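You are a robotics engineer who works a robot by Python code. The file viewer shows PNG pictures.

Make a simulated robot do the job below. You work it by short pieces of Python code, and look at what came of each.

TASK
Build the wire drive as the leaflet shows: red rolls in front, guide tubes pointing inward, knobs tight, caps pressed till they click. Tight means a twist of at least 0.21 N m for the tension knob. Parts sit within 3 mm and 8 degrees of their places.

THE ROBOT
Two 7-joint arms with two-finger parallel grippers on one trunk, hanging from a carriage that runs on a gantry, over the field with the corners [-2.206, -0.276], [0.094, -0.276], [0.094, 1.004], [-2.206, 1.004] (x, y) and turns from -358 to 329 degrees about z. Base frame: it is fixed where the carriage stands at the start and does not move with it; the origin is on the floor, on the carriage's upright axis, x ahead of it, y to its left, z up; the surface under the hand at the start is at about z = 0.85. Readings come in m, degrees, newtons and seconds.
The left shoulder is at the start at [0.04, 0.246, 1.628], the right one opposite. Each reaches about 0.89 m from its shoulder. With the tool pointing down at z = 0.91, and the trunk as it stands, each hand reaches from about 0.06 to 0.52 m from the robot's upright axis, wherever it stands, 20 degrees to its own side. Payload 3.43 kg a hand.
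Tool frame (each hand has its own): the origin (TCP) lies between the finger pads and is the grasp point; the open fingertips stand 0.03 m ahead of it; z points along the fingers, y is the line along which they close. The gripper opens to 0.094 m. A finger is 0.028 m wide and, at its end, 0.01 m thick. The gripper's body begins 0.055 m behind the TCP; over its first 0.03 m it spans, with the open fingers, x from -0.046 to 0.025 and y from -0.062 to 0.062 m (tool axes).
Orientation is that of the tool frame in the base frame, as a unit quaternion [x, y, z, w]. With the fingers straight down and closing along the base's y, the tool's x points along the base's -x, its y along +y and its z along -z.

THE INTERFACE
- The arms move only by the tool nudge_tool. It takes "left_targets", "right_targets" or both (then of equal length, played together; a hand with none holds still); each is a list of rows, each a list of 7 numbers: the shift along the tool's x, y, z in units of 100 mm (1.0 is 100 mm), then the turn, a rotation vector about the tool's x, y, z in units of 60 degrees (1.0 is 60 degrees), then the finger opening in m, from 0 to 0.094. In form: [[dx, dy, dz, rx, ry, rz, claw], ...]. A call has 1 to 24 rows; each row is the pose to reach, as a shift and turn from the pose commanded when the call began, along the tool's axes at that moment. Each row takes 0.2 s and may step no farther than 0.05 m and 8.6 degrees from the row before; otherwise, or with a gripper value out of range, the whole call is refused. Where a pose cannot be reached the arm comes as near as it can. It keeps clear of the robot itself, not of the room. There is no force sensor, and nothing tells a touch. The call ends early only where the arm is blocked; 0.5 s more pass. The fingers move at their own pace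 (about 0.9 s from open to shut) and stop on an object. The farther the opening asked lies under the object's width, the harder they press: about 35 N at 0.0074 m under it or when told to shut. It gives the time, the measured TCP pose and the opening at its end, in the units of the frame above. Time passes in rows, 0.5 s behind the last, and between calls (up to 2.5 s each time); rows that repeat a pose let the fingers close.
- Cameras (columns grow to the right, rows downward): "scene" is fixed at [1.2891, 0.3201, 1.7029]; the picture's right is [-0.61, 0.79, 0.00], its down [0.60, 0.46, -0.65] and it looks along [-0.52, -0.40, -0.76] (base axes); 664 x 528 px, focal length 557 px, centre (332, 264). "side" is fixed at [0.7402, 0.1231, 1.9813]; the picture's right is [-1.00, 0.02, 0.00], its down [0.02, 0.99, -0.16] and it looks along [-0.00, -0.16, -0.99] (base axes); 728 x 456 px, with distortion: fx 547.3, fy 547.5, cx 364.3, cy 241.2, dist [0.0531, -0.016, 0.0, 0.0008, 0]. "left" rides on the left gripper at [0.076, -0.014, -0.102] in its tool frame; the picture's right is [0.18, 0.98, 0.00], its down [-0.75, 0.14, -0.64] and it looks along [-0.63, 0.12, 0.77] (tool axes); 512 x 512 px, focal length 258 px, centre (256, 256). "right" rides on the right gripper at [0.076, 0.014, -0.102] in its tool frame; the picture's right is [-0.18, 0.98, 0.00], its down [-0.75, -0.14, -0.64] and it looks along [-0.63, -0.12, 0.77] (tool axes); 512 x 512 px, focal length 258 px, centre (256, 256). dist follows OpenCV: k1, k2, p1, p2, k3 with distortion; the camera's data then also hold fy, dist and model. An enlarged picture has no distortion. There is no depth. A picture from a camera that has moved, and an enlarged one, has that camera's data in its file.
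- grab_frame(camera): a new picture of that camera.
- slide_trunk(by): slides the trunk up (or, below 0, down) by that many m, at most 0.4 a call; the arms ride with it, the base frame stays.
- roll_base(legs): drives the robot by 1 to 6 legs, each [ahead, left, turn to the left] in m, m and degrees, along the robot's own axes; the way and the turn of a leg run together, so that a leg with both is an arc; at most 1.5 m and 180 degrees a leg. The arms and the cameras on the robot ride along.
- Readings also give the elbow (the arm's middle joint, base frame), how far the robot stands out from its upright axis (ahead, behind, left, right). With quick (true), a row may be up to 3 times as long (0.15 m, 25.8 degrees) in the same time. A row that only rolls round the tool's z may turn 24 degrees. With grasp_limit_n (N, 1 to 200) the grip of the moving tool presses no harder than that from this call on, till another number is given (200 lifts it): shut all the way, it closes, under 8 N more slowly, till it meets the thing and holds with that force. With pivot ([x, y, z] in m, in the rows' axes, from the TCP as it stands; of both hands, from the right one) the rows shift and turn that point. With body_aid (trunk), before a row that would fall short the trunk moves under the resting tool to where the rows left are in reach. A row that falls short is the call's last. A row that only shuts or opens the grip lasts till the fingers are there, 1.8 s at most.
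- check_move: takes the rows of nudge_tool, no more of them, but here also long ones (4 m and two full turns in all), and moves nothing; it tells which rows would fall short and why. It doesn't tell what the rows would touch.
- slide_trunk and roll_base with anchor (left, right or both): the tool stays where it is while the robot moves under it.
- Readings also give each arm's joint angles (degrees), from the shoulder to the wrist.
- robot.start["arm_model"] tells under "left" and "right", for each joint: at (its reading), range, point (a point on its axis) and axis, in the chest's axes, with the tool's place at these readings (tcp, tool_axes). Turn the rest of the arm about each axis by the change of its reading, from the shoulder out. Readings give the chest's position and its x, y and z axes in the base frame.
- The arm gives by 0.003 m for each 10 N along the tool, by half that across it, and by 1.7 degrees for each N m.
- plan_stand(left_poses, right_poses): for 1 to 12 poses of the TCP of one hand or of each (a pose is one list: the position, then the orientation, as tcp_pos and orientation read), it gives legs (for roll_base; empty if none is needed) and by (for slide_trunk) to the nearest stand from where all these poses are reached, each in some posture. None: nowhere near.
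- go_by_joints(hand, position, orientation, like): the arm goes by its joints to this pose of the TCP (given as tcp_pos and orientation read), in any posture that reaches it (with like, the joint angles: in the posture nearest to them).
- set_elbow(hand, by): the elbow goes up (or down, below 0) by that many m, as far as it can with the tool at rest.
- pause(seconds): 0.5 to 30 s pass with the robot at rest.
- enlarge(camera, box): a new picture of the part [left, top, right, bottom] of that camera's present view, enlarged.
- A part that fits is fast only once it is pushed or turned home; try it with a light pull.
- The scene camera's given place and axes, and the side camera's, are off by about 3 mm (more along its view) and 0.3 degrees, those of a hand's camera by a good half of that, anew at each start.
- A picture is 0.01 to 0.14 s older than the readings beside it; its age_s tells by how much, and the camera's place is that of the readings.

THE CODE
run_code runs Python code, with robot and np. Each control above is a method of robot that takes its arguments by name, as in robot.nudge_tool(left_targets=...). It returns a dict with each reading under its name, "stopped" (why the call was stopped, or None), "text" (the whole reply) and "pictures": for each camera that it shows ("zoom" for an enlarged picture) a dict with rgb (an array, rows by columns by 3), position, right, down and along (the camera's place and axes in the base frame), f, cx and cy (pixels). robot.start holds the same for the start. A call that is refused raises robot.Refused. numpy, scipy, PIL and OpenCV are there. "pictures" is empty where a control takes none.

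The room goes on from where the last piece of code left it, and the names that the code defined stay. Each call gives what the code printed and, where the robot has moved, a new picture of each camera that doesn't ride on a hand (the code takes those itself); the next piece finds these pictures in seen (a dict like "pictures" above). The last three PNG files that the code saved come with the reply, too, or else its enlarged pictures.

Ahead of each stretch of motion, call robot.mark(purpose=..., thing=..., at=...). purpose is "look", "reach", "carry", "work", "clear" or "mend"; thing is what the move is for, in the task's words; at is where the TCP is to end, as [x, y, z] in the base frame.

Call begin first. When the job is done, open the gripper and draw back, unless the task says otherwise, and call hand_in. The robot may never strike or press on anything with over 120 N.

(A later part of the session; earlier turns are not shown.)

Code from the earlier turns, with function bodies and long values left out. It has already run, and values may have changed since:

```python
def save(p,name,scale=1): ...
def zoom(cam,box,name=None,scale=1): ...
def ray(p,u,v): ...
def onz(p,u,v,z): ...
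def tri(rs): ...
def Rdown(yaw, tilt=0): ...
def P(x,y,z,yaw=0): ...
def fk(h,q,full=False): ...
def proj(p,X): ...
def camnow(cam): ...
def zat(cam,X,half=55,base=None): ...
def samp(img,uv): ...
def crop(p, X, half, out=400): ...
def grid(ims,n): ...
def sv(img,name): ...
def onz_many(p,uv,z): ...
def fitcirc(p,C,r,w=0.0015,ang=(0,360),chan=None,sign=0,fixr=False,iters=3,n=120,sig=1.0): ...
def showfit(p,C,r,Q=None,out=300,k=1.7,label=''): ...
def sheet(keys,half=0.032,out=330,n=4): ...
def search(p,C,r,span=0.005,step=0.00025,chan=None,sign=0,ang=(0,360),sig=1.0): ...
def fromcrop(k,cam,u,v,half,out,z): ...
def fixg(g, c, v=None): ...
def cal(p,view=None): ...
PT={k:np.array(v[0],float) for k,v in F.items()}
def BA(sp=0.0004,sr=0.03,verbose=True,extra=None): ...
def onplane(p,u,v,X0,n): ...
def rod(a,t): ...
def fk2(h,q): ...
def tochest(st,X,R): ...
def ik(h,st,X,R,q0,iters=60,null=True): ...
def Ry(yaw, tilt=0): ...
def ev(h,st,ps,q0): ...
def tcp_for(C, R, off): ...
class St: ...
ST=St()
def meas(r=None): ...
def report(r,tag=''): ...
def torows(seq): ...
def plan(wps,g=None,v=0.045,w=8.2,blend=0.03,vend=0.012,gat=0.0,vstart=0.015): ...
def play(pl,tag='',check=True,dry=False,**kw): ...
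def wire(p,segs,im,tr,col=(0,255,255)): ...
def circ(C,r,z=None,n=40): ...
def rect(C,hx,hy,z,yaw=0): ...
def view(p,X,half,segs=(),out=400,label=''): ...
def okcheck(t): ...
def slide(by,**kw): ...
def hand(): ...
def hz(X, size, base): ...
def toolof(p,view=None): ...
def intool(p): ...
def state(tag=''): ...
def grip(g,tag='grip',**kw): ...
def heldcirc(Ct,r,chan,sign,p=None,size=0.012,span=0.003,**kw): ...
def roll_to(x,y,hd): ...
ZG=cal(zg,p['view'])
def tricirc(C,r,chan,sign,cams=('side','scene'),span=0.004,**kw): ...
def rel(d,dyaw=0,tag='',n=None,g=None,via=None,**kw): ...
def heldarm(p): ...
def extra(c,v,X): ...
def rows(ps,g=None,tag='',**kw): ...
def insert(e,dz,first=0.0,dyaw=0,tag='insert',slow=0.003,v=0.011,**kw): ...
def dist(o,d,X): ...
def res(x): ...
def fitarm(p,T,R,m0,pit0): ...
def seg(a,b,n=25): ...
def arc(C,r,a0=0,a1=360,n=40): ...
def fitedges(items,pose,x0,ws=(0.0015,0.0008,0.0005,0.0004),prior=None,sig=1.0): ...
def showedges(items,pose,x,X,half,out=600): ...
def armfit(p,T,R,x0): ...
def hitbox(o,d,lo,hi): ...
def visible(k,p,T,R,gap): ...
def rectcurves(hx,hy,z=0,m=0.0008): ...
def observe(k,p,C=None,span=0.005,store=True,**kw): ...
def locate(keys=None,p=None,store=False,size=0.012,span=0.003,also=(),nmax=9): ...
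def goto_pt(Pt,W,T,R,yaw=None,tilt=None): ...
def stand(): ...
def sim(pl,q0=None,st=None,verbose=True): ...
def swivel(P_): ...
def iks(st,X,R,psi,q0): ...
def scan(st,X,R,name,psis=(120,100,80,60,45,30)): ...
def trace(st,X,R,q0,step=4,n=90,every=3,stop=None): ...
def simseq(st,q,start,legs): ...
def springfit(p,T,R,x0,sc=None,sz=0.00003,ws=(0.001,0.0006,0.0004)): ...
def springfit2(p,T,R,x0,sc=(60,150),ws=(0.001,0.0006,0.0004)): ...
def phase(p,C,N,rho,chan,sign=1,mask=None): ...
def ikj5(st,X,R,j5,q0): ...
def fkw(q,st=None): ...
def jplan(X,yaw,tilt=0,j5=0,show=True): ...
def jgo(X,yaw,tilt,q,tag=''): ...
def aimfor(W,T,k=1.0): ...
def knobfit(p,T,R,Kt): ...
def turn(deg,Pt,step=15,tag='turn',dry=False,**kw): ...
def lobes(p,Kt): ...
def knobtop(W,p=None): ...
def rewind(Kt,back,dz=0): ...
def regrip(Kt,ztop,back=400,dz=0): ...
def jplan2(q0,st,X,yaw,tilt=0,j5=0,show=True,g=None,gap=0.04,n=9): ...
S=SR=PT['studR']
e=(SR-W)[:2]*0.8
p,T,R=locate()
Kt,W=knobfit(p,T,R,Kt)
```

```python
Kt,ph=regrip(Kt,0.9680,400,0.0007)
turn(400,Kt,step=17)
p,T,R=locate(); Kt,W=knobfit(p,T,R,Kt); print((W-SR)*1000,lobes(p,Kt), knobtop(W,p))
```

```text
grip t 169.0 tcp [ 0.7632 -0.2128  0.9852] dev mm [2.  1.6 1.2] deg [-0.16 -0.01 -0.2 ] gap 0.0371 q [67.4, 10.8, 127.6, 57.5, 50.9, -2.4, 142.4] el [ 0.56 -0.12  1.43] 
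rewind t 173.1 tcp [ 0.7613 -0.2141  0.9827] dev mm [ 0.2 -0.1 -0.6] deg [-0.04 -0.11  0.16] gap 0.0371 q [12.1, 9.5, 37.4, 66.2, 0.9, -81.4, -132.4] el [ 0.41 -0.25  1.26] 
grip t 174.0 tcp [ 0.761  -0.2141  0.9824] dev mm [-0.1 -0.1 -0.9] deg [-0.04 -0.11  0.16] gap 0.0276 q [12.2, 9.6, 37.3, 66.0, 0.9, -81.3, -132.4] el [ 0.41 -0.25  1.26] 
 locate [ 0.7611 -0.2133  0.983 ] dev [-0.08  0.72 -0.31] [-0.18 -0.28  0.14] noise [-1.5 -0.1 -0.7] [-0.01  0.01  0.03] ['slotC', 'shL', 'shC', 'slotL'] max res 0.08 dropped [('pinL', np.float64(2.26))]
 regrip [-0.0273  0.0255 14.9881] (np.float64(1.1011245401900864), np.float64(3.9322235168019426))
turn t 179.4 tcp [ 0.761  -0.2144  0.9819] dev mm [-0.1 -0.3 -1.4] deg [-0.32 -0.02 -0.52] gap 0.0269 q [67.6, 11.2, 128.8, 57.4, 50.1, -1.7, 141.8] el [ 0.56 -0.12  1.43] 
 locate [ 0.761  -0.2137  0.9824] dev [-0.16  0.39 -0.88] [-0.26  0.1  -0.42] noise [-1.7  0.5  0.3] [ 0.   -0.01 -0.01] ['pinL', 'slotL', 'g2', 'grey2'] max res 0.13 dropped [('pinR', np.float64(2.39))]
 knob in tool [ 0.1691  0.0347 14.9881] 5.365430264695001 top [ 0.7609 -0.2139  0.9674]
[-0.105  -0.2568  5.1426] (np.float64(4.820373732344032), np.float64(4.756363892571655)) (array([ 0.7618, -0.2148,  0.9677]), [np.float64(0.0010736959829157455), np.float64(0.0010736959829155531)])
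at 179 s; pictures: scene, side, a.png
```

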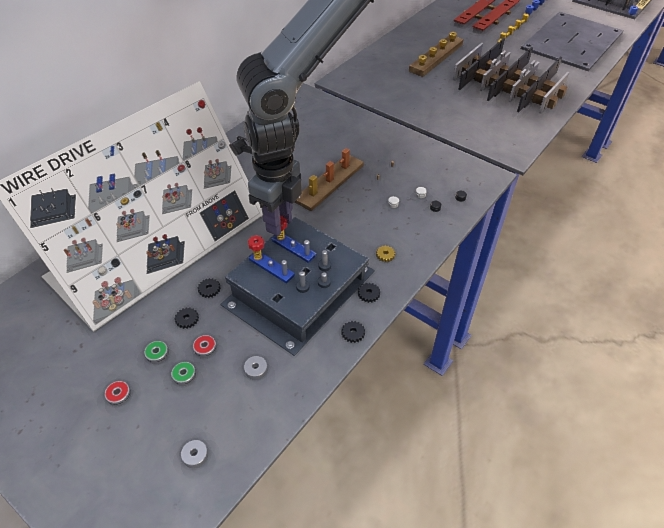

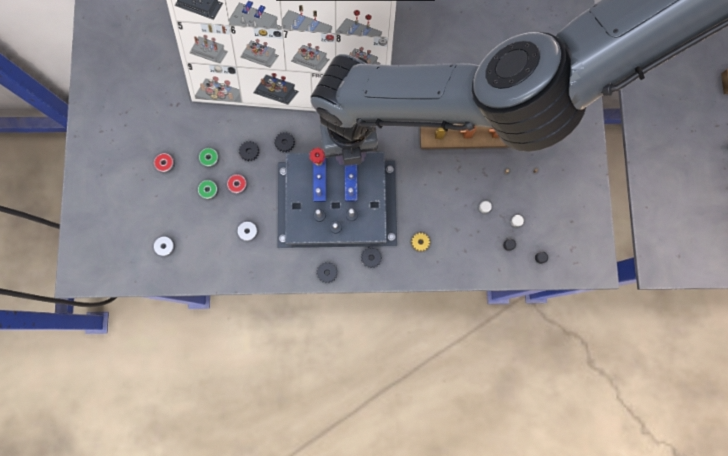

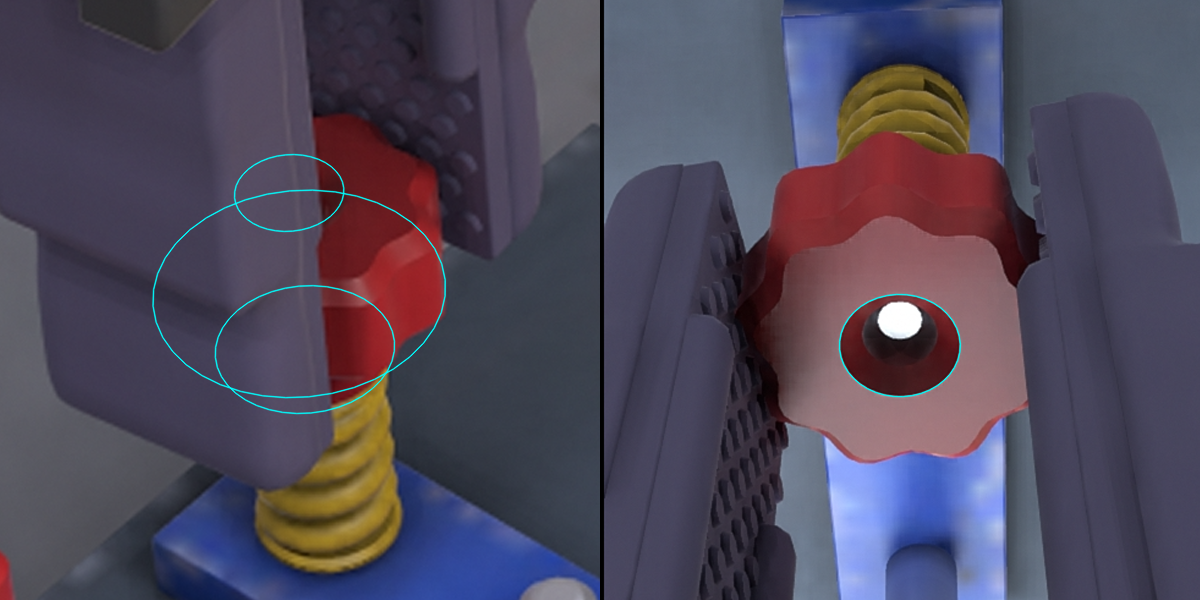

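```python
Kt,ph=regrip(Kt,0.9669,400,0.0)
p=hand(); PR=p; sv(p['rgb'],'b.png')
turn(190,Kt,step=15)
p,T,R=locate(); Kt,W=knobfit(p,T,R,Kt); print((W-SR)*1000,lobes(p,Kt))
```

```text
grip t 180.2 tcp [ 0.7612 -0.2135  0.9829] dev mm [ 0.1  0.6 -0.4] deg [-0.32 -0.02  0.05] gap 0.0371 q [67.7, 11.1, 128.5, 57.8, 50.2, -1.9, 141.3] el [ 0.57 -0.12  1.43] 
rewind t 184.4 tcp [ 0.7608 -0.2147  0.982 ] dev mm [-0.4 -0.5 -1.3] deg [-0.19 -0.17  0.37] gap 0.0371 q [12.5, 9.4, 37.6, 65.8, 2.5, -81.3, -134.4] el [ 0.41 -0.25  1.26] 
grip t 185.2 tcp [ 0.7613 -0.2142  0.982 ] dev mm [ 0.1  0.  -1.3] deg [ 0.   0.  -0.1] gap 0.0279 q [12.6, 9.4, 37.5, 65.6, 2.8, -81.2, -134.1] el [ 0.41 -0.25  1.26] 
 locate [ 0.7618 -0.2139  0.9829] dev [ 0.68  0.34 -0.44] [-0.07 -0.07 -0.08] noise [-1.1 -0.9 -0.7] [-0.02 -0.    0.01] ['slotC', 'shL', 'shC', 'slotL'] max res 0.07 dropped [('pinL', np.float64(2.54))]
 regrip [-0.6786  0.0151 15.9566] (np.float64(5.517274786483985), np.float64(4.54010064333865))
turn t 188.2 tcp [ 0.7611 -0.213   0.9826] dev mm [ 0.9  0.3 -0.7] deg [-0.21  0.1  -0.  ] gap 0.0277 q [39.2, 2.9, 67.6, 51.3, 65.0, -50.8, -24.3] el [ 0.48 -0.14  1.32] 
 locate [ 0.7604 -0.2126  0.9827] dev [ 0.16  0.63 -0.56] [-0.21  0.14  0.03] noise [-1.5 -0.9 -0.1] [-0.    0.02  0.03] ['pinR', 'pinL', 'slotC', 'slotL', 'red2'] max res 0.12 dropped []
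 knob in tool [-0.8438  0.0093 15.9566] 5.363969213505018 top [ 0.7609 -0.2134  0.9668]
[-0.1777  0.302   4.4879] (np.float64(6.109483517703352), np.float64(2.8666889069498485))
at 188 s; pictures: scene, side, b.png, a.png
```

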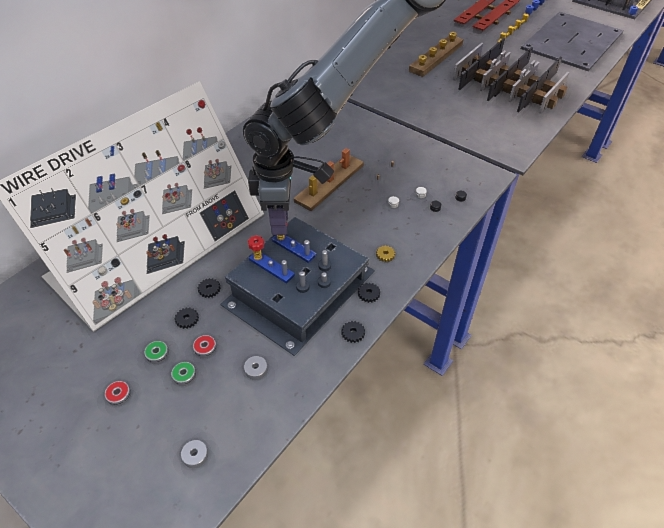

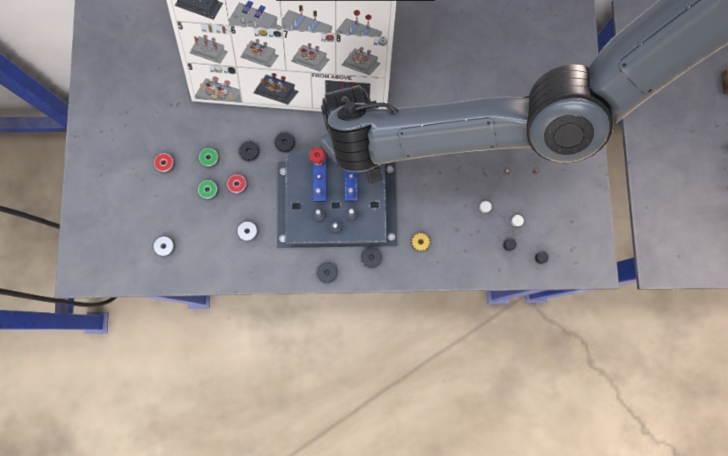

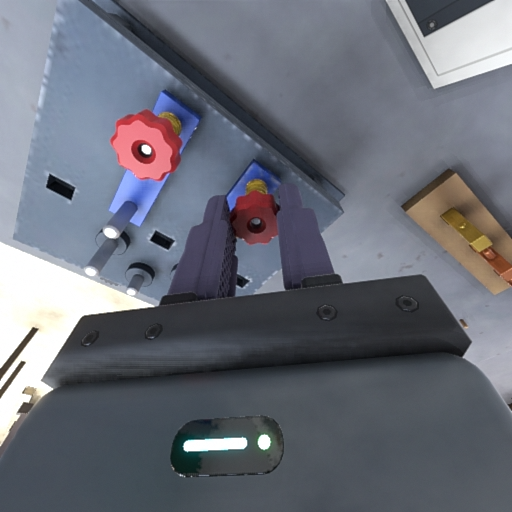

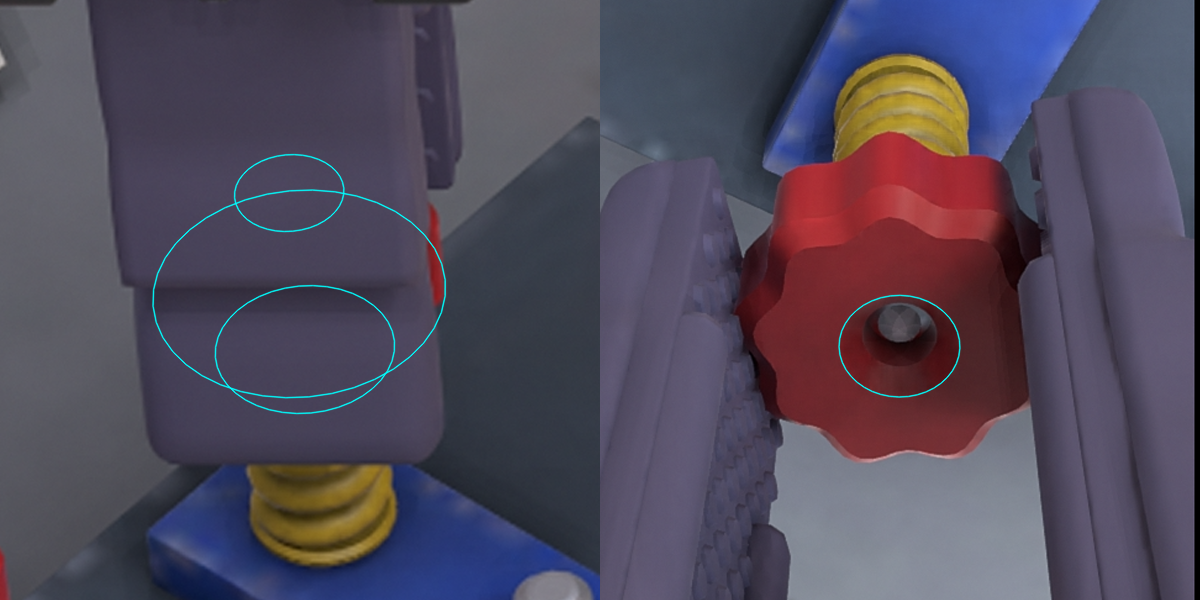

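```python
turn(55,Kt,step=8)
p,T,R=locate(); Kt,W=knobfit(p,T,R,Kt); print((W-SR)*1000,lobes(p,Kt))
```

```text
turn t 189.9 tcp [ 0.762  -0.2132  0.9812] dev mm [ 1.  -0.1 -2.1] deg [0.   0.   0.75] gap 0.0279 q [47.6, 3.3, 84.8, 51.1, 65.0, -36.3, 17.3] el [ 0.5  -0.13  1.35] 
 locate [ 0.7613 -0.2124  0.9826] dev [ 0.36  0.69 -0.68] [ 0.06 -0.03  0.71] noise [ 0.5 -0.3 -0.1] [-0.02  0.03  0.05] ['pinR', 'pinL', 'slotR', 'g2'] max res 0.06 dropped []
 knob in tool [-0.9628  0.0261 15.9566] 5.367171488718725 top [ 0.7611 -0.2133  0.9667]
[0.0575 0.3204 4.3698] (np.float64(3.0177041263743645), np.float64(2.8227482779518343))
at 190 s; pictures: scene, side, a.png
```

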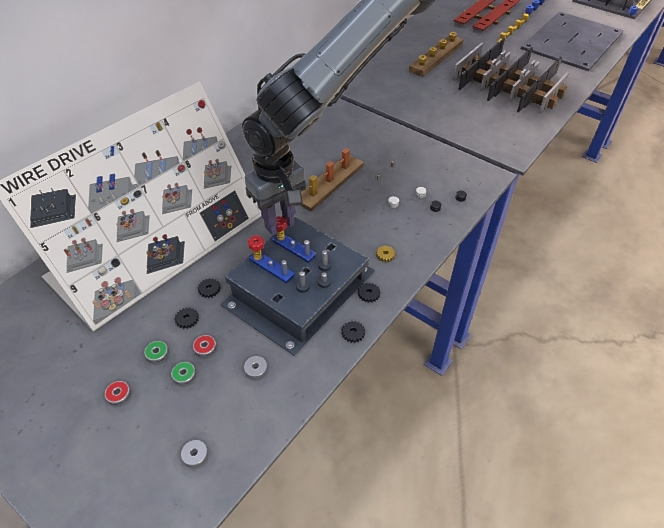

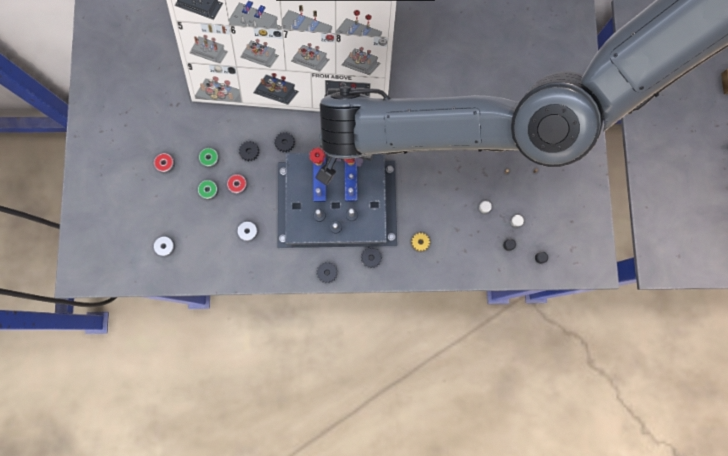

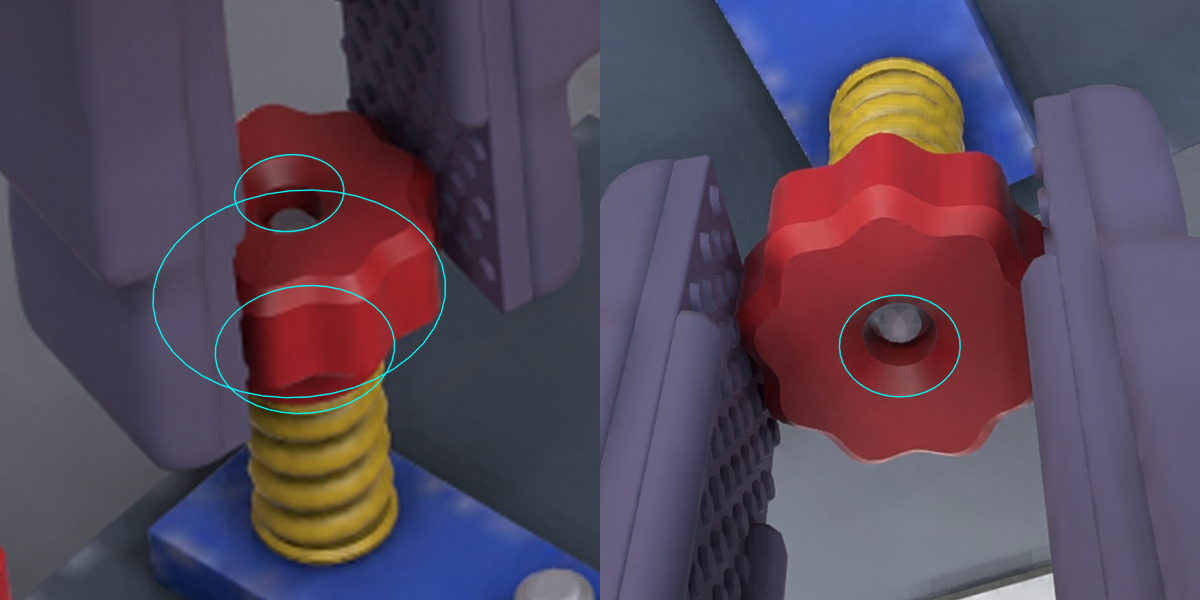

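```python
turn(20,Kt,step=7)
p,T,R=locate(); Kt,W=knobfit(p,T,R,Kt); print((W-SR)*1000,lobes(p,Kt))
sv(p['rgb'],'b.png')
```

```text
turn t 190.8 tcp [ 0.7616 -0.2128  0.9812] dev mm [ 0.3  0.5 -2.1] deg [-0.31  0.1   0.33] gap 0.0286 q [50.2, 3.7, 90.4, 51.4, 64.4, -31.1, 33.7] el [ 0.51 -0.12  1.36] 
 locate [ 0.761  -0.2136  0.983 ] dev [-0.26 -0.37 -0.33] [-0.34  0.18  0.43] noise [-0.7 -1.2  0.3] [-0.04 -0.02  0.06] ['pinR', 'pinL', 'shR', 'slotR', 'g2'] max res 0.07 dropped []
 knob in tool [ 0.602   0.073  15.9566] 5.342107037171976 top [ 0.7614 -0.2133  0.967 ]
[0.3479 0.3704 4.7131] (np.float64(23.27071864947748), np.float64(2.314466520908238))
at 191 s; pictures: scene, side, a.png, b.png
```

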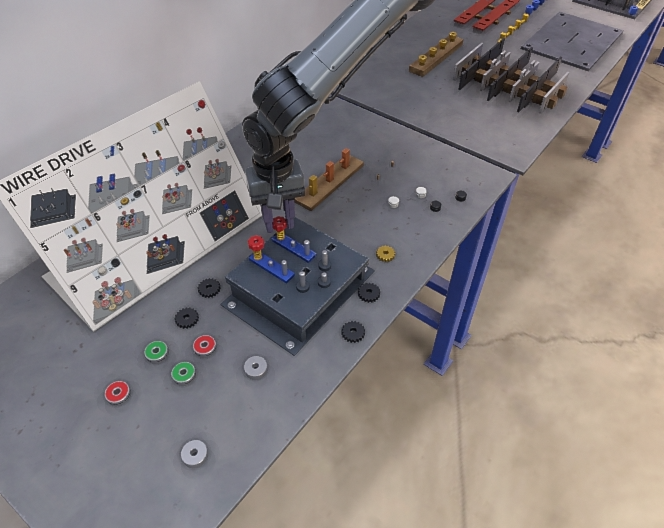

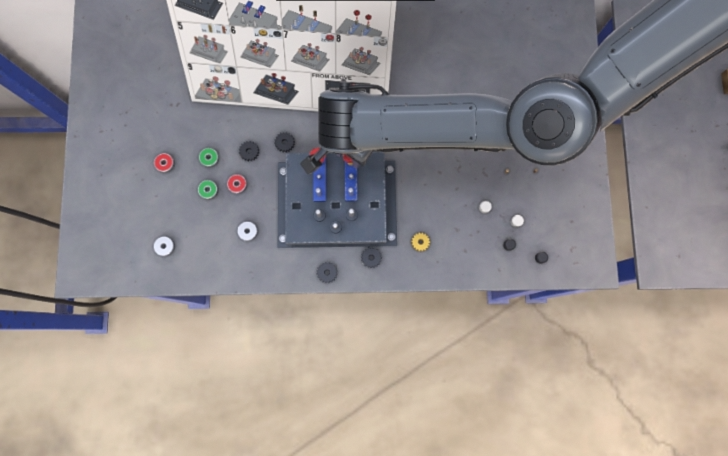

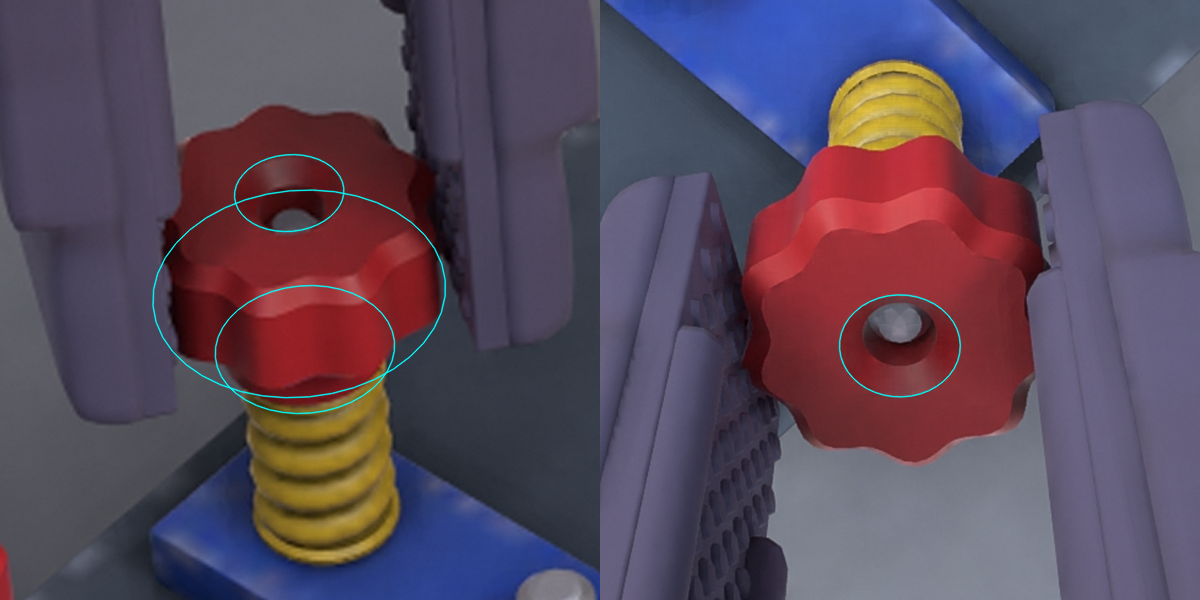

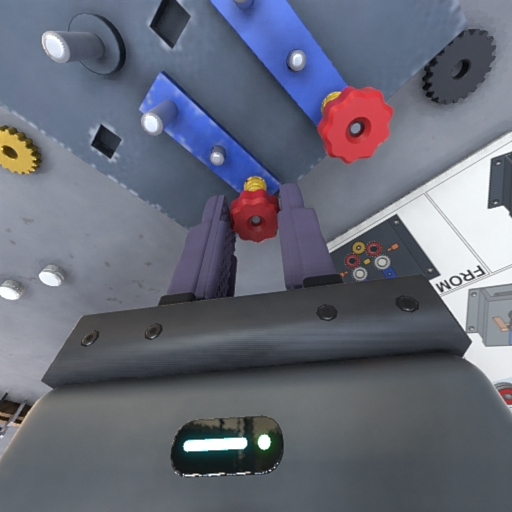

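```python
zs=cal(zat('scene',[0.52,-0.29,0.89],half=50)); 
z1=cal(zat('scene',[0.58,-0.29,0.89],half=24))
sv(np.hstack([zs['rgb'],z1['rgb']]),'a.png')
sv(ZG['rgb'],'b.png')
z=zoom('scene',[55,225,125,281]); z2=zoom('scene',[190,190,260,246]); sv(np.hstack([z['rgb'],z2['rgb']]),'c.png')
print(ZG['position'],ZG.keys())
```

```text
[ 0.4405 -0.2167  1.1056] dict_keys(['position', 'right', 'down', 'along', 'f', 'cx', 'cy', 'age_s', 'rgb', 'cam', 'raw'])
at 191 s; pictures: a.png, b.png, c.png
```

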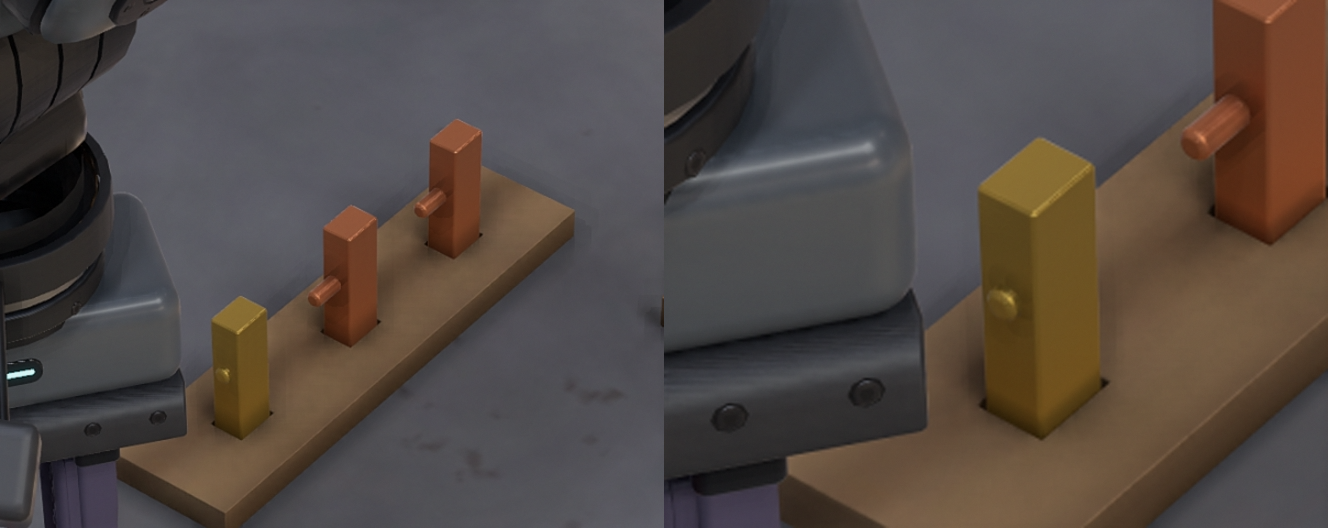

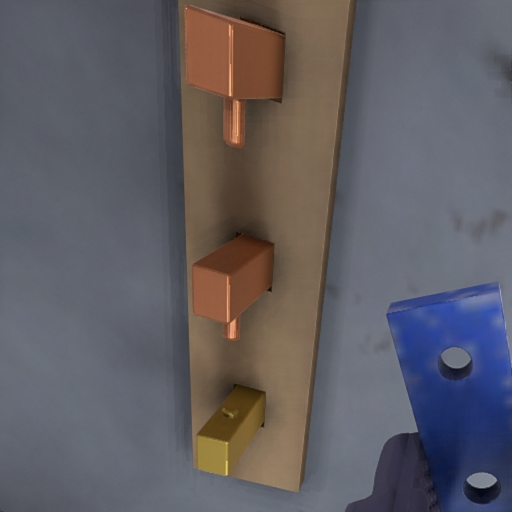

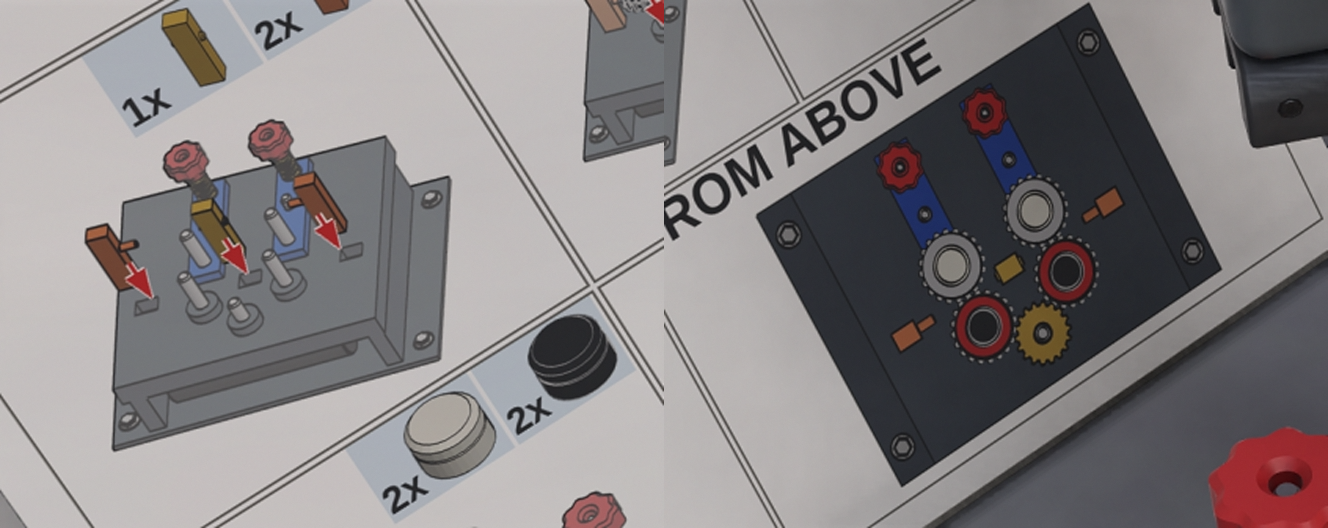

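```python
# first guesses by triangulating top centres
g=[((239,315),(214,453)),((350,222),(212,290)),((455,136),(209,55))]
GD={}
for nm,(a,b) in zip(('gy','go1','go2'),g):
    X,e=tri([ray(zs,*a),ray(ZG,*b)]); print(nm,X,e); GD[nm]=X
# rack top corner
print(tri([ray(zs,226,513),ray(ZG,300,487)]))
def boxcurves(cam_local,hx,hy,z0,z1,m=0.0015):
    """visible edges of an upright box, local frame, top at z1"""
    c=cam_local; cs=[]
    vis={(1,0):c[0]>hx,(-1,0):c[0]<-hx,(0,1):c[1]>hy,(0,-1):c[1]<-hy}
    for sx in(1,-1):
        for sy in(1,-1):
            a,b=vis[(sx,0)],vis[(0,sy)]
            if a or b: cs.append(seg([sx*hx,sy*hy,z0+m],[sx*hx,sy*hy,z1-m],25))
    cs+=rectcurves(hx,hy,z1,m)
    return cs
ims=[]
for nm in GD:
    C=GD[nm].copy(); 
    items=[(p_,boxcurves(p_['position']-C,0.0078,0.0058,-0.04,0)) for p_ in (zs,ZG)]
    pose=lambda x:(C+x[:3],rod([0,0,1],x[3]))
    x,e=fitedges(items,pose,[0,0,0,0]); print(nm,C+x[:3],np.degrees(x[3]),e)
    ims.append(showedges(items,pose,x,C-[0,0,0.02],0.032,420)); GD[nm]=C+x[:3]
sv(np.vstack(ims),'a.png')
```

```text
gy [ 0.5722 -0.2861  0.9067] [np.float64(0.00036047815031280226), np.float64(0.0003604781503129404)]
go1 [ 0.5117 -0.2865  0.9067] [np.float64(0.0004736228994980859), np.float64(0.00047362289949784246)]
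go2 [ 0.4531 -0.2863  0.9075] [np.float64(0.0001324351825488154), np.float64(0.00013243518254900217)]
(array([ 0.6109, -0.2616,  0.86  ]), [np.float64(0.0006357429845641559), np.float64(0.0006357429845641222)])
gy [ 0.573  -0.2861  0.9075] -0.5413608582865064 0.13650102977480938
go1 [ 0.5131 -0.2861  0.9074] -0.7421093857530926 0.11794693449423736
go2 [ 0.4527 -0.2863  0.9072] -0.6932314114450231 0.15628199478721674
at 191 s; pictures: a.png
```

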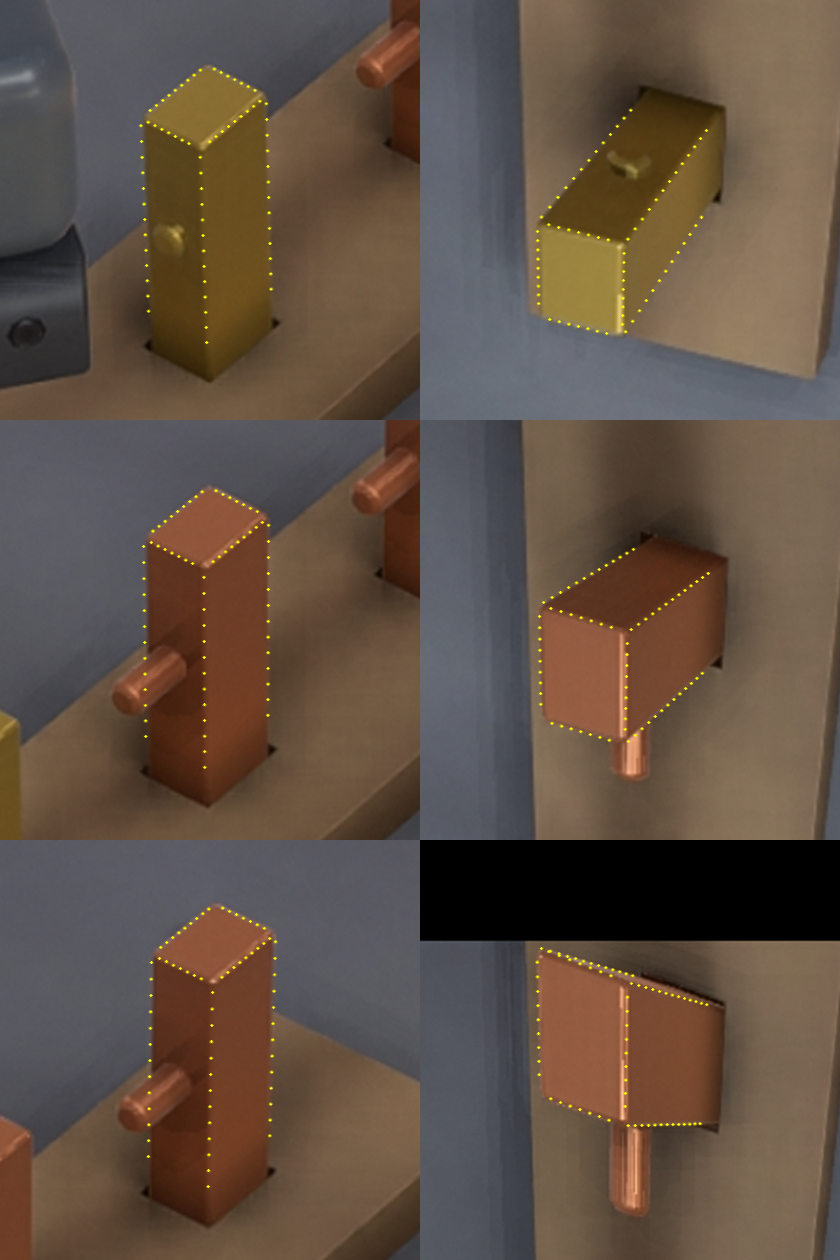

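```python
def shoulder(st):
    S_=fk2('right',np.zeros(7))[2][1]; return rod([0,0,1],np.radians(st[2]))@S_+[st[0],st[1],st[3]]
def post(st,X,j7=0,tilt=0,yaw=None,j5=0):
    S_=shoulder(st); az=np.degrees(np.arctan2(X[1]-S_[1],X[0]-S_[0]))
    if yaw is None: yaw=az
    g=np.array([10,5,np.clip(st[2]-az,-140,140),60,j5,-70,np.clip(az-yaw-j5,-170,170)],float)
    q,e=ikj5(st,np.array(X),Ry(yaw,tilt),j5,g); return q,e,az
pts={'go2':[0.453,-0.286,0.921],'go2up':[0.453,-0.286,0.95],'gy':[0.573,-0.286,0.921],'mid':[0.66,-0.15,1.02],'R':[0.715,-0.126,1.0],'Chi':[0.793,-0.126,1.04],'L':[0.871,-0.126,0.972]}
for st in ((0.09,-0.122,45,1.573),(0.09,-0.122,45,1.50),(0.09,0.0,45,1.48),(0.09,0.0,60,1.50),(0.09,-0.06,60,1.51),(0.09,-0.15,70,1.52)):
    print(st,shoulder(st).round(3))
    for k,X in pts.items():
        q,e,az=post(st,X); print('   ',k.ljust(6),q.round(0),round(e,2),round(az),fkw(q,st)[2].round(2))
```

```text
(0.09, -0.122, 45, 1.573) [ 0.292 -0.268  1.573]
    go2    [-23. -26.  46. 102.  -0. -68.  -0.] 0.0 -6 [ 0.13 -0.25  1.27]
    go2up  [-24. -27.  46. 108.  -0. -72.  -0.] 0.0 -6 [ 0.12 -0.25  1.28]
    gy     [-10. -11.  48.  90.   0. -74.  -0.] 0.0 -4 [ 0.23 -0.26  1.24]
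    mid    [ -1.  -1.  27.  92.   0. -91.  -0.] 0.0 18 [ 0.32 -0.26  1.23]
    R      [  9.   4.  26.  77.   0. -86.   0.] 0.0 19 [ 0.38 -0.24  1.24]
    Chi    [ 20.  11.  27.  65.   0. -88.   0.] 0.0 16 [ 0.45 -0.22  1.27]
    L      [ 45.  23.  21.  10.   0. -56.  -0.] 15.74 14 [ 0.56 -0.2   1.38]
(0.09, -0.122, 45, 1.5) [ 0.292 -0.268  1.5  ]
    go2    [-26. -29.  45. 117.  -0. -78.  -0.] 0.0 -6 [ 0.11 -0.25  1.21]
    go2up  [-27. -30.  44. 122.   0. -82.  -0.] 0.0 -6 [ 0.1  -0.25  1.22]
    gy     [-12. -14.  47. 104.   0. -86.  -0.] 0.0 -4 [ 0.22 -0.26  1.17]
    mid    [  -1.   -0.   27.  104.    0. -103.   -0.] 0.0 18 [ 0.32 -0.26  1.16]
    R      [  8.   4.  26.  89.   0. -98.  -0.] 0.0 19 [ 0.37 -0.24  1.17]
    Chi    [  20.   11.   27.   77.    0. -100.    0.] 0.0 16 [ 0.45 -0.22  1.2 ]
    L      [ 37.  20.  24.  36.   0. -78.   0.] 0.0 14 [ 0.53 -0.21  1.27]
(0.09, 0.0, 45, 1.48) [ 0.292 -0.146  1.48 ]
    go2    [ -2. -30.  86. 116.   0. -85.  -0.] 0.0 -41 [ 0.18 -0.05  1.17]
    go2up  [ -2. -31.  85. 121.   0. -90.  -0.] 0.0 -41 [ 0.18 -0.05  1.17]
    gy     [ -4. -13.  71. 103.   0. -90.  -0.] 0.0 -27 [ 0.25 -0.12  1.14]
    mid    [  -2.   -2.   46.  109.    0. -106.   -0.] 0.0 -1 [ 0.3  -0.15  1.14]
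    R      [   4.    4.   42.   97.    0. -102.   -0.] 0.0 3 [ 0.36 -0.14  1.15]
    Chi    [  15.   13.   41.   85.    0. -104.   -0.] 0.0 2 [ 0.44 -0.14  1.17]
    L      [ 27.  23.  37.  50.   0. -85.   0.] 0.0 2 [ 0.51 -0.14  1.22]
(0.09, 0.0, 60, 1.5) [ 0.323 -0.088  1.5  ]
    go2    [ 12. -23. 119. 110.   0. -84.  -0.] 0.0 -57 [0.26 0.01 1.18]
    go2up  [ 13. -24. 119. 115.   0. -88.  -0.] 0.0 -57 [0.26 0.01 1.18]
    gy     [  2. -12.  99.  99.   0. -87.  -0.] 0.0 -38 [ 0.29 -0.06  1.16]
    mid    [  -3.   -8.   70.  111.    0. -103.   -0.] 0.0 -10 [ 0.31 -0.09  1.16]
    R      [  0.   0.  65.  99.   0. -99.  -0.] 0.0 -5 [ 0.36 -0.09  1.16]
    Chi    [   6.   13.   64.   89.    0. -103.   -0.] 0.0 -5 [ 0.44 -0.1   1.18]
    L      [ 14.  26.  61.  57.   0. -86.   0.] 0.0 -4 [ 0.51 -0.1   1.22]
(0.09, -0.06, 60, 1.51) [ 0.323 -0.148  1.51 ]
    go2    [ 11. -32. 110. 112.   0. -79.  -0.] 0.0 -47 [ 0.21 -0.03  1.21]
    go2up  [ 11. -33. 110. 118.  -0. -83.  -0.] 0.0 -47 [ 0.21 -0.03  1.21]
    gy     [ -0. -17.  89. 102.   0. -84.  -0.] 0.0 -29 [ 0.26 -0.11  1.18]
    mid    [  -5.   -8.   60.  110.    0. -101.   -0.] 0.0 0 [ 0.3  -0.15  1.17]
    R      [ -0.  -0.  57.  98.   0. -98.  -0.] 0.0 3 [ 0.35 -0.15  1.17]
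    Chi    [   7.   11.   57.   88.    0. -102.   -0.] 0.0 3 [ 0.43 -0.14  1.19]
    L      [ 17.  24.  54.  55.   0. -84.   0.] 0.0 2 [ 0.52 -0.14  1.23]
(0.09, -0.15, 70, 1.52) [ 0.335 -0.197  1.52 ]
    go2    [ 14. -37. 112. 114.   0. -74.  -0.] 0.0 -37 [ 0.18 -0.08  1.24]
    go2up  [ 14. -39. 112. 119.   0. -78.  -0.] 0.0 -37 [ 0.18 -0.08  1.24]
    gy     [  0. -22.  91. 104.   0. -82.  -0.] 0.0 -21 [ 0.24 -0.16  1.19]
    mid    [ -5. -10.  61. 110.   0. -99.  -0.] 0.0 8 [ 0.3  -0.2   1.18]
    R      [ -1.  -1.  59.  98.   0. -96.  -0.] 0.0 11 [ 0.36 -0.19  1.18]
    Chi    [   6.   11.   61.   88.    0. -100.   -0.] 0.0 9 [ 0.44 -0.18  1.2 ]
    L      [ 14.  24.  60.  56.   0. -83.   0.] 0.0 8 [ 0.52 -0.17  1.23]
at 191 s; pictures: none, as the robot has not moved
```

```python
def simroll(q,st0,st1,X,yaw,tilt=0,n=30):
    for t in np.linspace(0,1,n+1)[1:]:
        st=tuple(np.array(st0)+(np.array(st1)-np.array(st0))*t); q,e,m,el=ik('right',st,np.array(X),Ry(yaw,tilt),q,iters=15,null=False)
    print('roll    ',q.round(0),round(e,4),el.round(2)); return q
SL={k:PT['slot'+k] for k in 'LCR'}
def guidelegs(nm,k,y1,y2,x0,yw0):
    G=GD[nm]; Sx=SL[k]; 
    return [('to '+nm,[(x0[0],x0[1],1.02,yw0,0),(0.66,-0.2,1.02,yw0+(y1-yw0)*.6,0),(G[0],G[1],0.985,y1,0),(G[0],G[1],0.921,y1,0)]),
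            ('put '+k,[(G[0],G[1],0.96,y1,0),(0.655,-0.15,1.035,y1+(y2-y1)*.5,0),(Sx[0],Sx[1],1.04,y2,0),(Sx[0],Sx[1],0.974,y2,0)])]
q0=np.array(ST.r['right_joint angles']); X0=ST.X+[0,0,0.037]
for st in ((0.09,0.04,60,1.573),(0.09,0.06,50,1.55)):
  for ys in ((0,0,0,180),(-90,-90,-90,90),(0,0,0,-180),(90,90,90,-90)):
    print(st,ys)
    q=sim(plan([tuple(X0)+(ST.yaw,0)]),q0,verbose=False)[-1][0]
    q=simroll(q,stand(),st,X0,ST.yaw)
    legs=guidelegs('gy','C',ys[0],ys[0],X0,ST.yaw)+guidelegs('go1','R',ys[1],ys[1],SL['C'],ys[0])+guidelegs('go2','L',ys[2],ys[3],SL['R'],ys[1])
    simseq(st,q,list(X0)+[ST.yaw,0],legs)
```

```text
(0.09, 0.04, 60, 1.573) (0, 0, 0, 180)
roll     [ 34.  27. 103.  60.  76. -50.  11.] 0.0 [ 0.56 -0.01  1.33]
to gy    [  19.   10.  121.   74.   51.  -62. -111.] sw 38 min margin 0 err 0.0141 el [ 0.44 -0.01  1.26] el ymin -0.01 step 12.0 
put C    [  40.   26.  106.   49.   64.  -37. -102.] sw 77 min margin 0 err 0.0181 el [0.57 0.02 1.34] el ymin -0.01 step 14.0 
to go1   [  24.   11.  134.   81.   54.  -59. -128.] sw 45 min margin 1 err 0.0 el [0.46 0.01 1.26] el ymin 0.01 step 11.0 
put R    [  40.   13.  108.   71.   68.  -43. -113.] sw 70 min margin 0 err 0.0009 el [0.52 0.07 1.32] el ymin 0.01 step 10.0 
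to go2   [  25.    9.  142.   86.   50.  -61. -134.] sw 41 min margin 1 err 0.0 el [0.44 0.02 1.26] el ymin 0.02 step 13.0 
put L    [  12.   36.   60.   32.  -15.  -68. -172.] sw -14 min margin 0 err 0.0109 el [ 0.55 -0.1   1.32] el ymin -0.1 step 13.0 
(0.09, 0.04, 60, 1.573) (-90, -90, -90, 90)
roll     [ 34.  27. 103.  60.  76. -50.  11.] 0.0 [ 0.56 -0.01  1.33]
to gy    [ 21.  12. 124.  74.  53. -60. -26.] sw 42 min margin 0 err 0.0054 el [ 0.45 -0.01  1.26] el ymin -0.01 step 14.0 
put C    [ 41.  26. 106.  49.  64. -37. -12.] sw 77 min margin 0 err 0.005 el [0.57 0.02 1.35] el ymin -0.01 step 11.0 
to go1   [ 24.  11. 134.  81.  54. -59. -38.] sw 45 min margin 1 err 0.0 el [0.46 0.01 1.26] el ymin 0.01 step 11.0 
put R    [ 40.  13. 108.  71.  68. -43. -23.] sw 70 min margin 0 err 0.0009 el [0.52 0.07 1.32] el ymin 0.01 step 10.0 
to go2   [ 25.   9. 142.  86.  51. -61. -44.] sw 41 min margin 1 err 0.0 el [0.44 0.02 1.26] el ymin 0.02 step 13.0 
put L    [  20.   33.   67.   31.   17.  -68. -117.] sw 17 min margin 0 err 0.0151 el [ 0.56 -0.06  1.32] el ymin -0.09 step 16.0 
(0.09, 0.04, 60, 1.573) (0, 0, 0, -180)
roll     [ 34.  27. 103.  60.  76. -50.  11.] 0.0 [ 0.56 -0.01  1.33]
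to gy    [  19.   10.  121.   74.   51.  -62. -111.] sw 38 min margin 0 err 0.0141 el [ 0.44 -0.01  1.26] el ymin -0.01 step 12.0 
put C    [  40.   26.  106.   49.   64.  -37. -102.] sw 77 min margin 0 err 0.0181 el [0.57 0.02 1.34] el ymin -0.01 step 14.0 
to go1   [  24.   11.  134.   81.   54.  -59. -128.] sw 45 min margin 1 err 0.0 el [0.46 0.01 1.26] el ymin 0.01 step 11.0 
put R    [  40.   13.  108.   71.   68.  -43. -113.] sw 70 min margin 0 err 0.0009 el [0.52 0.07 1.32] el ymin 0.01 step 10.0 
to go2   [  25.    9.  142.   86.   50.  -61. -134.] sw 41 min margin 1 err 0.0 el [0.44 0.02 1.26] el ymin 0.02 step 13.0 
put L    [ 48.  54. 147.  21.  45.  30.  44.] sw 149 min margin 0 err 0.1789 el [ 0.63 -0.09  1.43] el ymin -0.09 step 19.0 
(0.09, 0.04, 60, 1.573) (90, 90, 90, -90)
roll     [ 34.  27. 103.  60.  76. -50.  11.] 0.0 [ 0.56 -0.01  1.33]
to gy    [   5.   -3.  105.   80.   15.  -75. -150.] sw 7 min margin 0 err 0.0069 el [ 0.34 -0.04  1.23] el ymin -0.06 step 8.0 
put C    [  11.   15.   69.   61.   26.  -78. -126.] sw 11 min margin 15 err 0.0 el [ 0.46 -0.04  1.26] el ymin -0.07 step 10.0 
to go1   [   8.   -8.  114.   86.   16.  -74. -159.] sw 7 min margin 11 err 0.0 el [ 0.32 -0.01  1.24] el ymin -0.06 step 10.0 
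put R    [   5.    2.   69.   79.   32.  -82. -132.] sw 8 min margin 10 err 0.0 el [ 0.38 -0.03  1.24] el ymin -0.07 step 10.0 
to go2   [  13.  -11.  125.   91.   16.  -74. -170.] sw 7 min margin 2 err 0.0 el [0.32 0.02 1.24] el ymin -0.06 step 10.0 
put L    [ 32.  44.  79.   8.  38. -49.  38.] sw 133 min margin 0 err 0.0 el [ 0.61 -0.07  1.38] el ymin -0.1 step 15.0 
(0.09, 0.06, 50, 1.55) (0, 0, 0, 180)
roll     [ 42.  22.  94.  60.  79. -45.   8.] 0.0 [ 0.55 -0.01  1.33]
to gy    [  28.   10.  115.   77.   62.  -56. -126.] sw 51 min margin 0 err 0.0051 el [ 0.46 -0.01  1.25] el ymin -0.01 step 11.0 
put C    [  50.   20.  101.   49.   66.  -30. -106.] sw 86 min margin 0 err 0.0021 el [0.56 0.01 1.35] el ymin -0.01 step 11.0 
to go1   [  31.    8.  125.   85.   61.  -56. -137.] sw 53 min margin 0 err 0.0002 el [0.46 0.   1.26] el ymin 0.0 step 11.0 
put R    [  48.    8.  103.   72.   70.  -37. -117.] sw 78 min margin 0 err 0.0002 el [0.52 0.07 1.32] el ymin 0.01 step 9.0 
to go2   [  31.    6.  133.   91.   59.  -59. -144.] sw 50 min margin 0 err 0.0003 el [0.45 0.01 1.25] el ymin 0.01 step 11.0 
put L    [  22.   33.   46.   32.  -13.  -71. -172.] sw -12 min margin 0 err 0.0191 el [ 0.54 -0.11  1.31] el ymin -0.13 step 39.0 
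(0.09, 0.06, 50, 1.55) (-90, -90, -90, 90)
roll     [ 42.  22.  94.  60.  79. -45.   8.] 0.0 [ 0.55 -0.01  1.33]
to gy    [ 30.  11. 117.  77.  62. -54. -39.] sw 55 min margin 0 err 0.0037 el [ 0.47 -0.01  1.26] el ymin -0.01 step 16.0 
put C    [ 50.  20. 101.  49.  66. -30. -16.] sw 86 min margin 0 err 0.0008 el [0.56 0.01 1.35] el ymin -0.01 step 11.0 
to go1   [ 31.   8. 125.  85.  61. -56. -47.] sw 53 min margin 0 err 0.0002 el [0.46 0.   1.26] el ymin 0.0 step 11.0 
put R    [ 48.   8. 103.  72.  70. -37. -27.] sw 78 min margin 0 err 0.0002 el [0.52 0.07 1.32] el ymin 0.01 step 9.0 
to go2   [ 31.   6. 133.  91.  59. -59. -54.] sw 50 min margin 0 err 0.0003 el [0.45 0.01 1.25] el ymin 0.01 step 11.0 
put L    [  42.   39.   62.    6.   37.  -52. -137.] sw 141 min margin 0 err 0.0014 el [ 0.6  -0.08  1.38] el ymin -0.08 step 15.0 
(0.09, 0.06, 50, 1.55) (0, 0, 0, -180)
roll     [ 42.  22.  94.  60.  79. -45.   8.] 0.0 [ 0.55 -0.01  1.33]
to gy    [  28.   10.  115.   77.   62.  -56. -126.] sw 51 min margin 0 err 0.0051 el [ 0.46 -0.01  1.25] el ymin -0.01 step 11.0 
put C    [  50.   20.  101.   49.   66.  -30. -106.] sw 86 min margin 0 err 0.0021 el [0.56 0.01 1.35] el ymin -0.01 step 11.0 
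to go1   [  31.    8.  125.   85.   61.  -56. -137.] sw 53 min margin 0 err 0.0002 el [0.46 0.   1.26] el ymin 0.0 step 11.0 
put R    [  48.    8.  103.   72.   70.  -37. -117.] sw 78 min margin 0 err 0.0002 el [0.52 0.07 1.32] el ymin 0.01 step 9.0 
to go2   [  31.    6.  133.   91.   59.  -59. -144.] sw 50 min margin 0 err 0.0003 el [0.45 0.01 1.25] el ymin 0.01 step 11.0 
put L    [ 57.  47. 147.  20.  42.  36.  40.] sw 161 min margin 0 err 0.1469 el [ 0.61 -0.11  1.41] el ymin -0.11 step 16.0 
(0.09, 0.06, 50, 1.55) (90, 90, 90, -90)
roll     [ 42.  22.  94.  60.  79. -45.   8.] 0.0 [ 0.55 -0.01  1.33]
to gy    [   9.   -2.   92.   82.   40.  -76. -172.] sw 16 min margin 0 err 0.0264 el [ 0.35 -0.04  1.21] el ymin -0.1 step 33.0 
put C    [  21.   15.   57.   57.   48.  -76. -146.] sw 21 min margin 0 err 0.0 el [ 0.48 -0.04  1.26] el ymin -0.12 step 11.0 
to go1   [   9.  -10.   99.   90.   34.  -77. -172.] sw 12 min margin 0 err 0.0 el [ 0.32 -0.01  1.21] el ymin -0.11 step 12.0 
put R    [   9.    5.   54.   78.   50.  -84. -143.] sw 9 min margin 0 err 0.0 el [ 0.39 -0.05  1.22] el ymin -0.11 step 11.0 
to go2   [  11.  -15.  109.   96.   25.  -77. -172.] sw 9 min margin 0 err 0.0 el [0.29 0.01 1.22] el ymin -0.1 step 12.0 
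put L    [ 41.  37.  62.   9.  38. -53.  42.] sw 121 min margin 0 err 0.0 el [ 0.59 -0.08  1.37] el ymin -0.15 step 16.0 ZONE
at 191 s; pictures: none, as the robot has not moved
```

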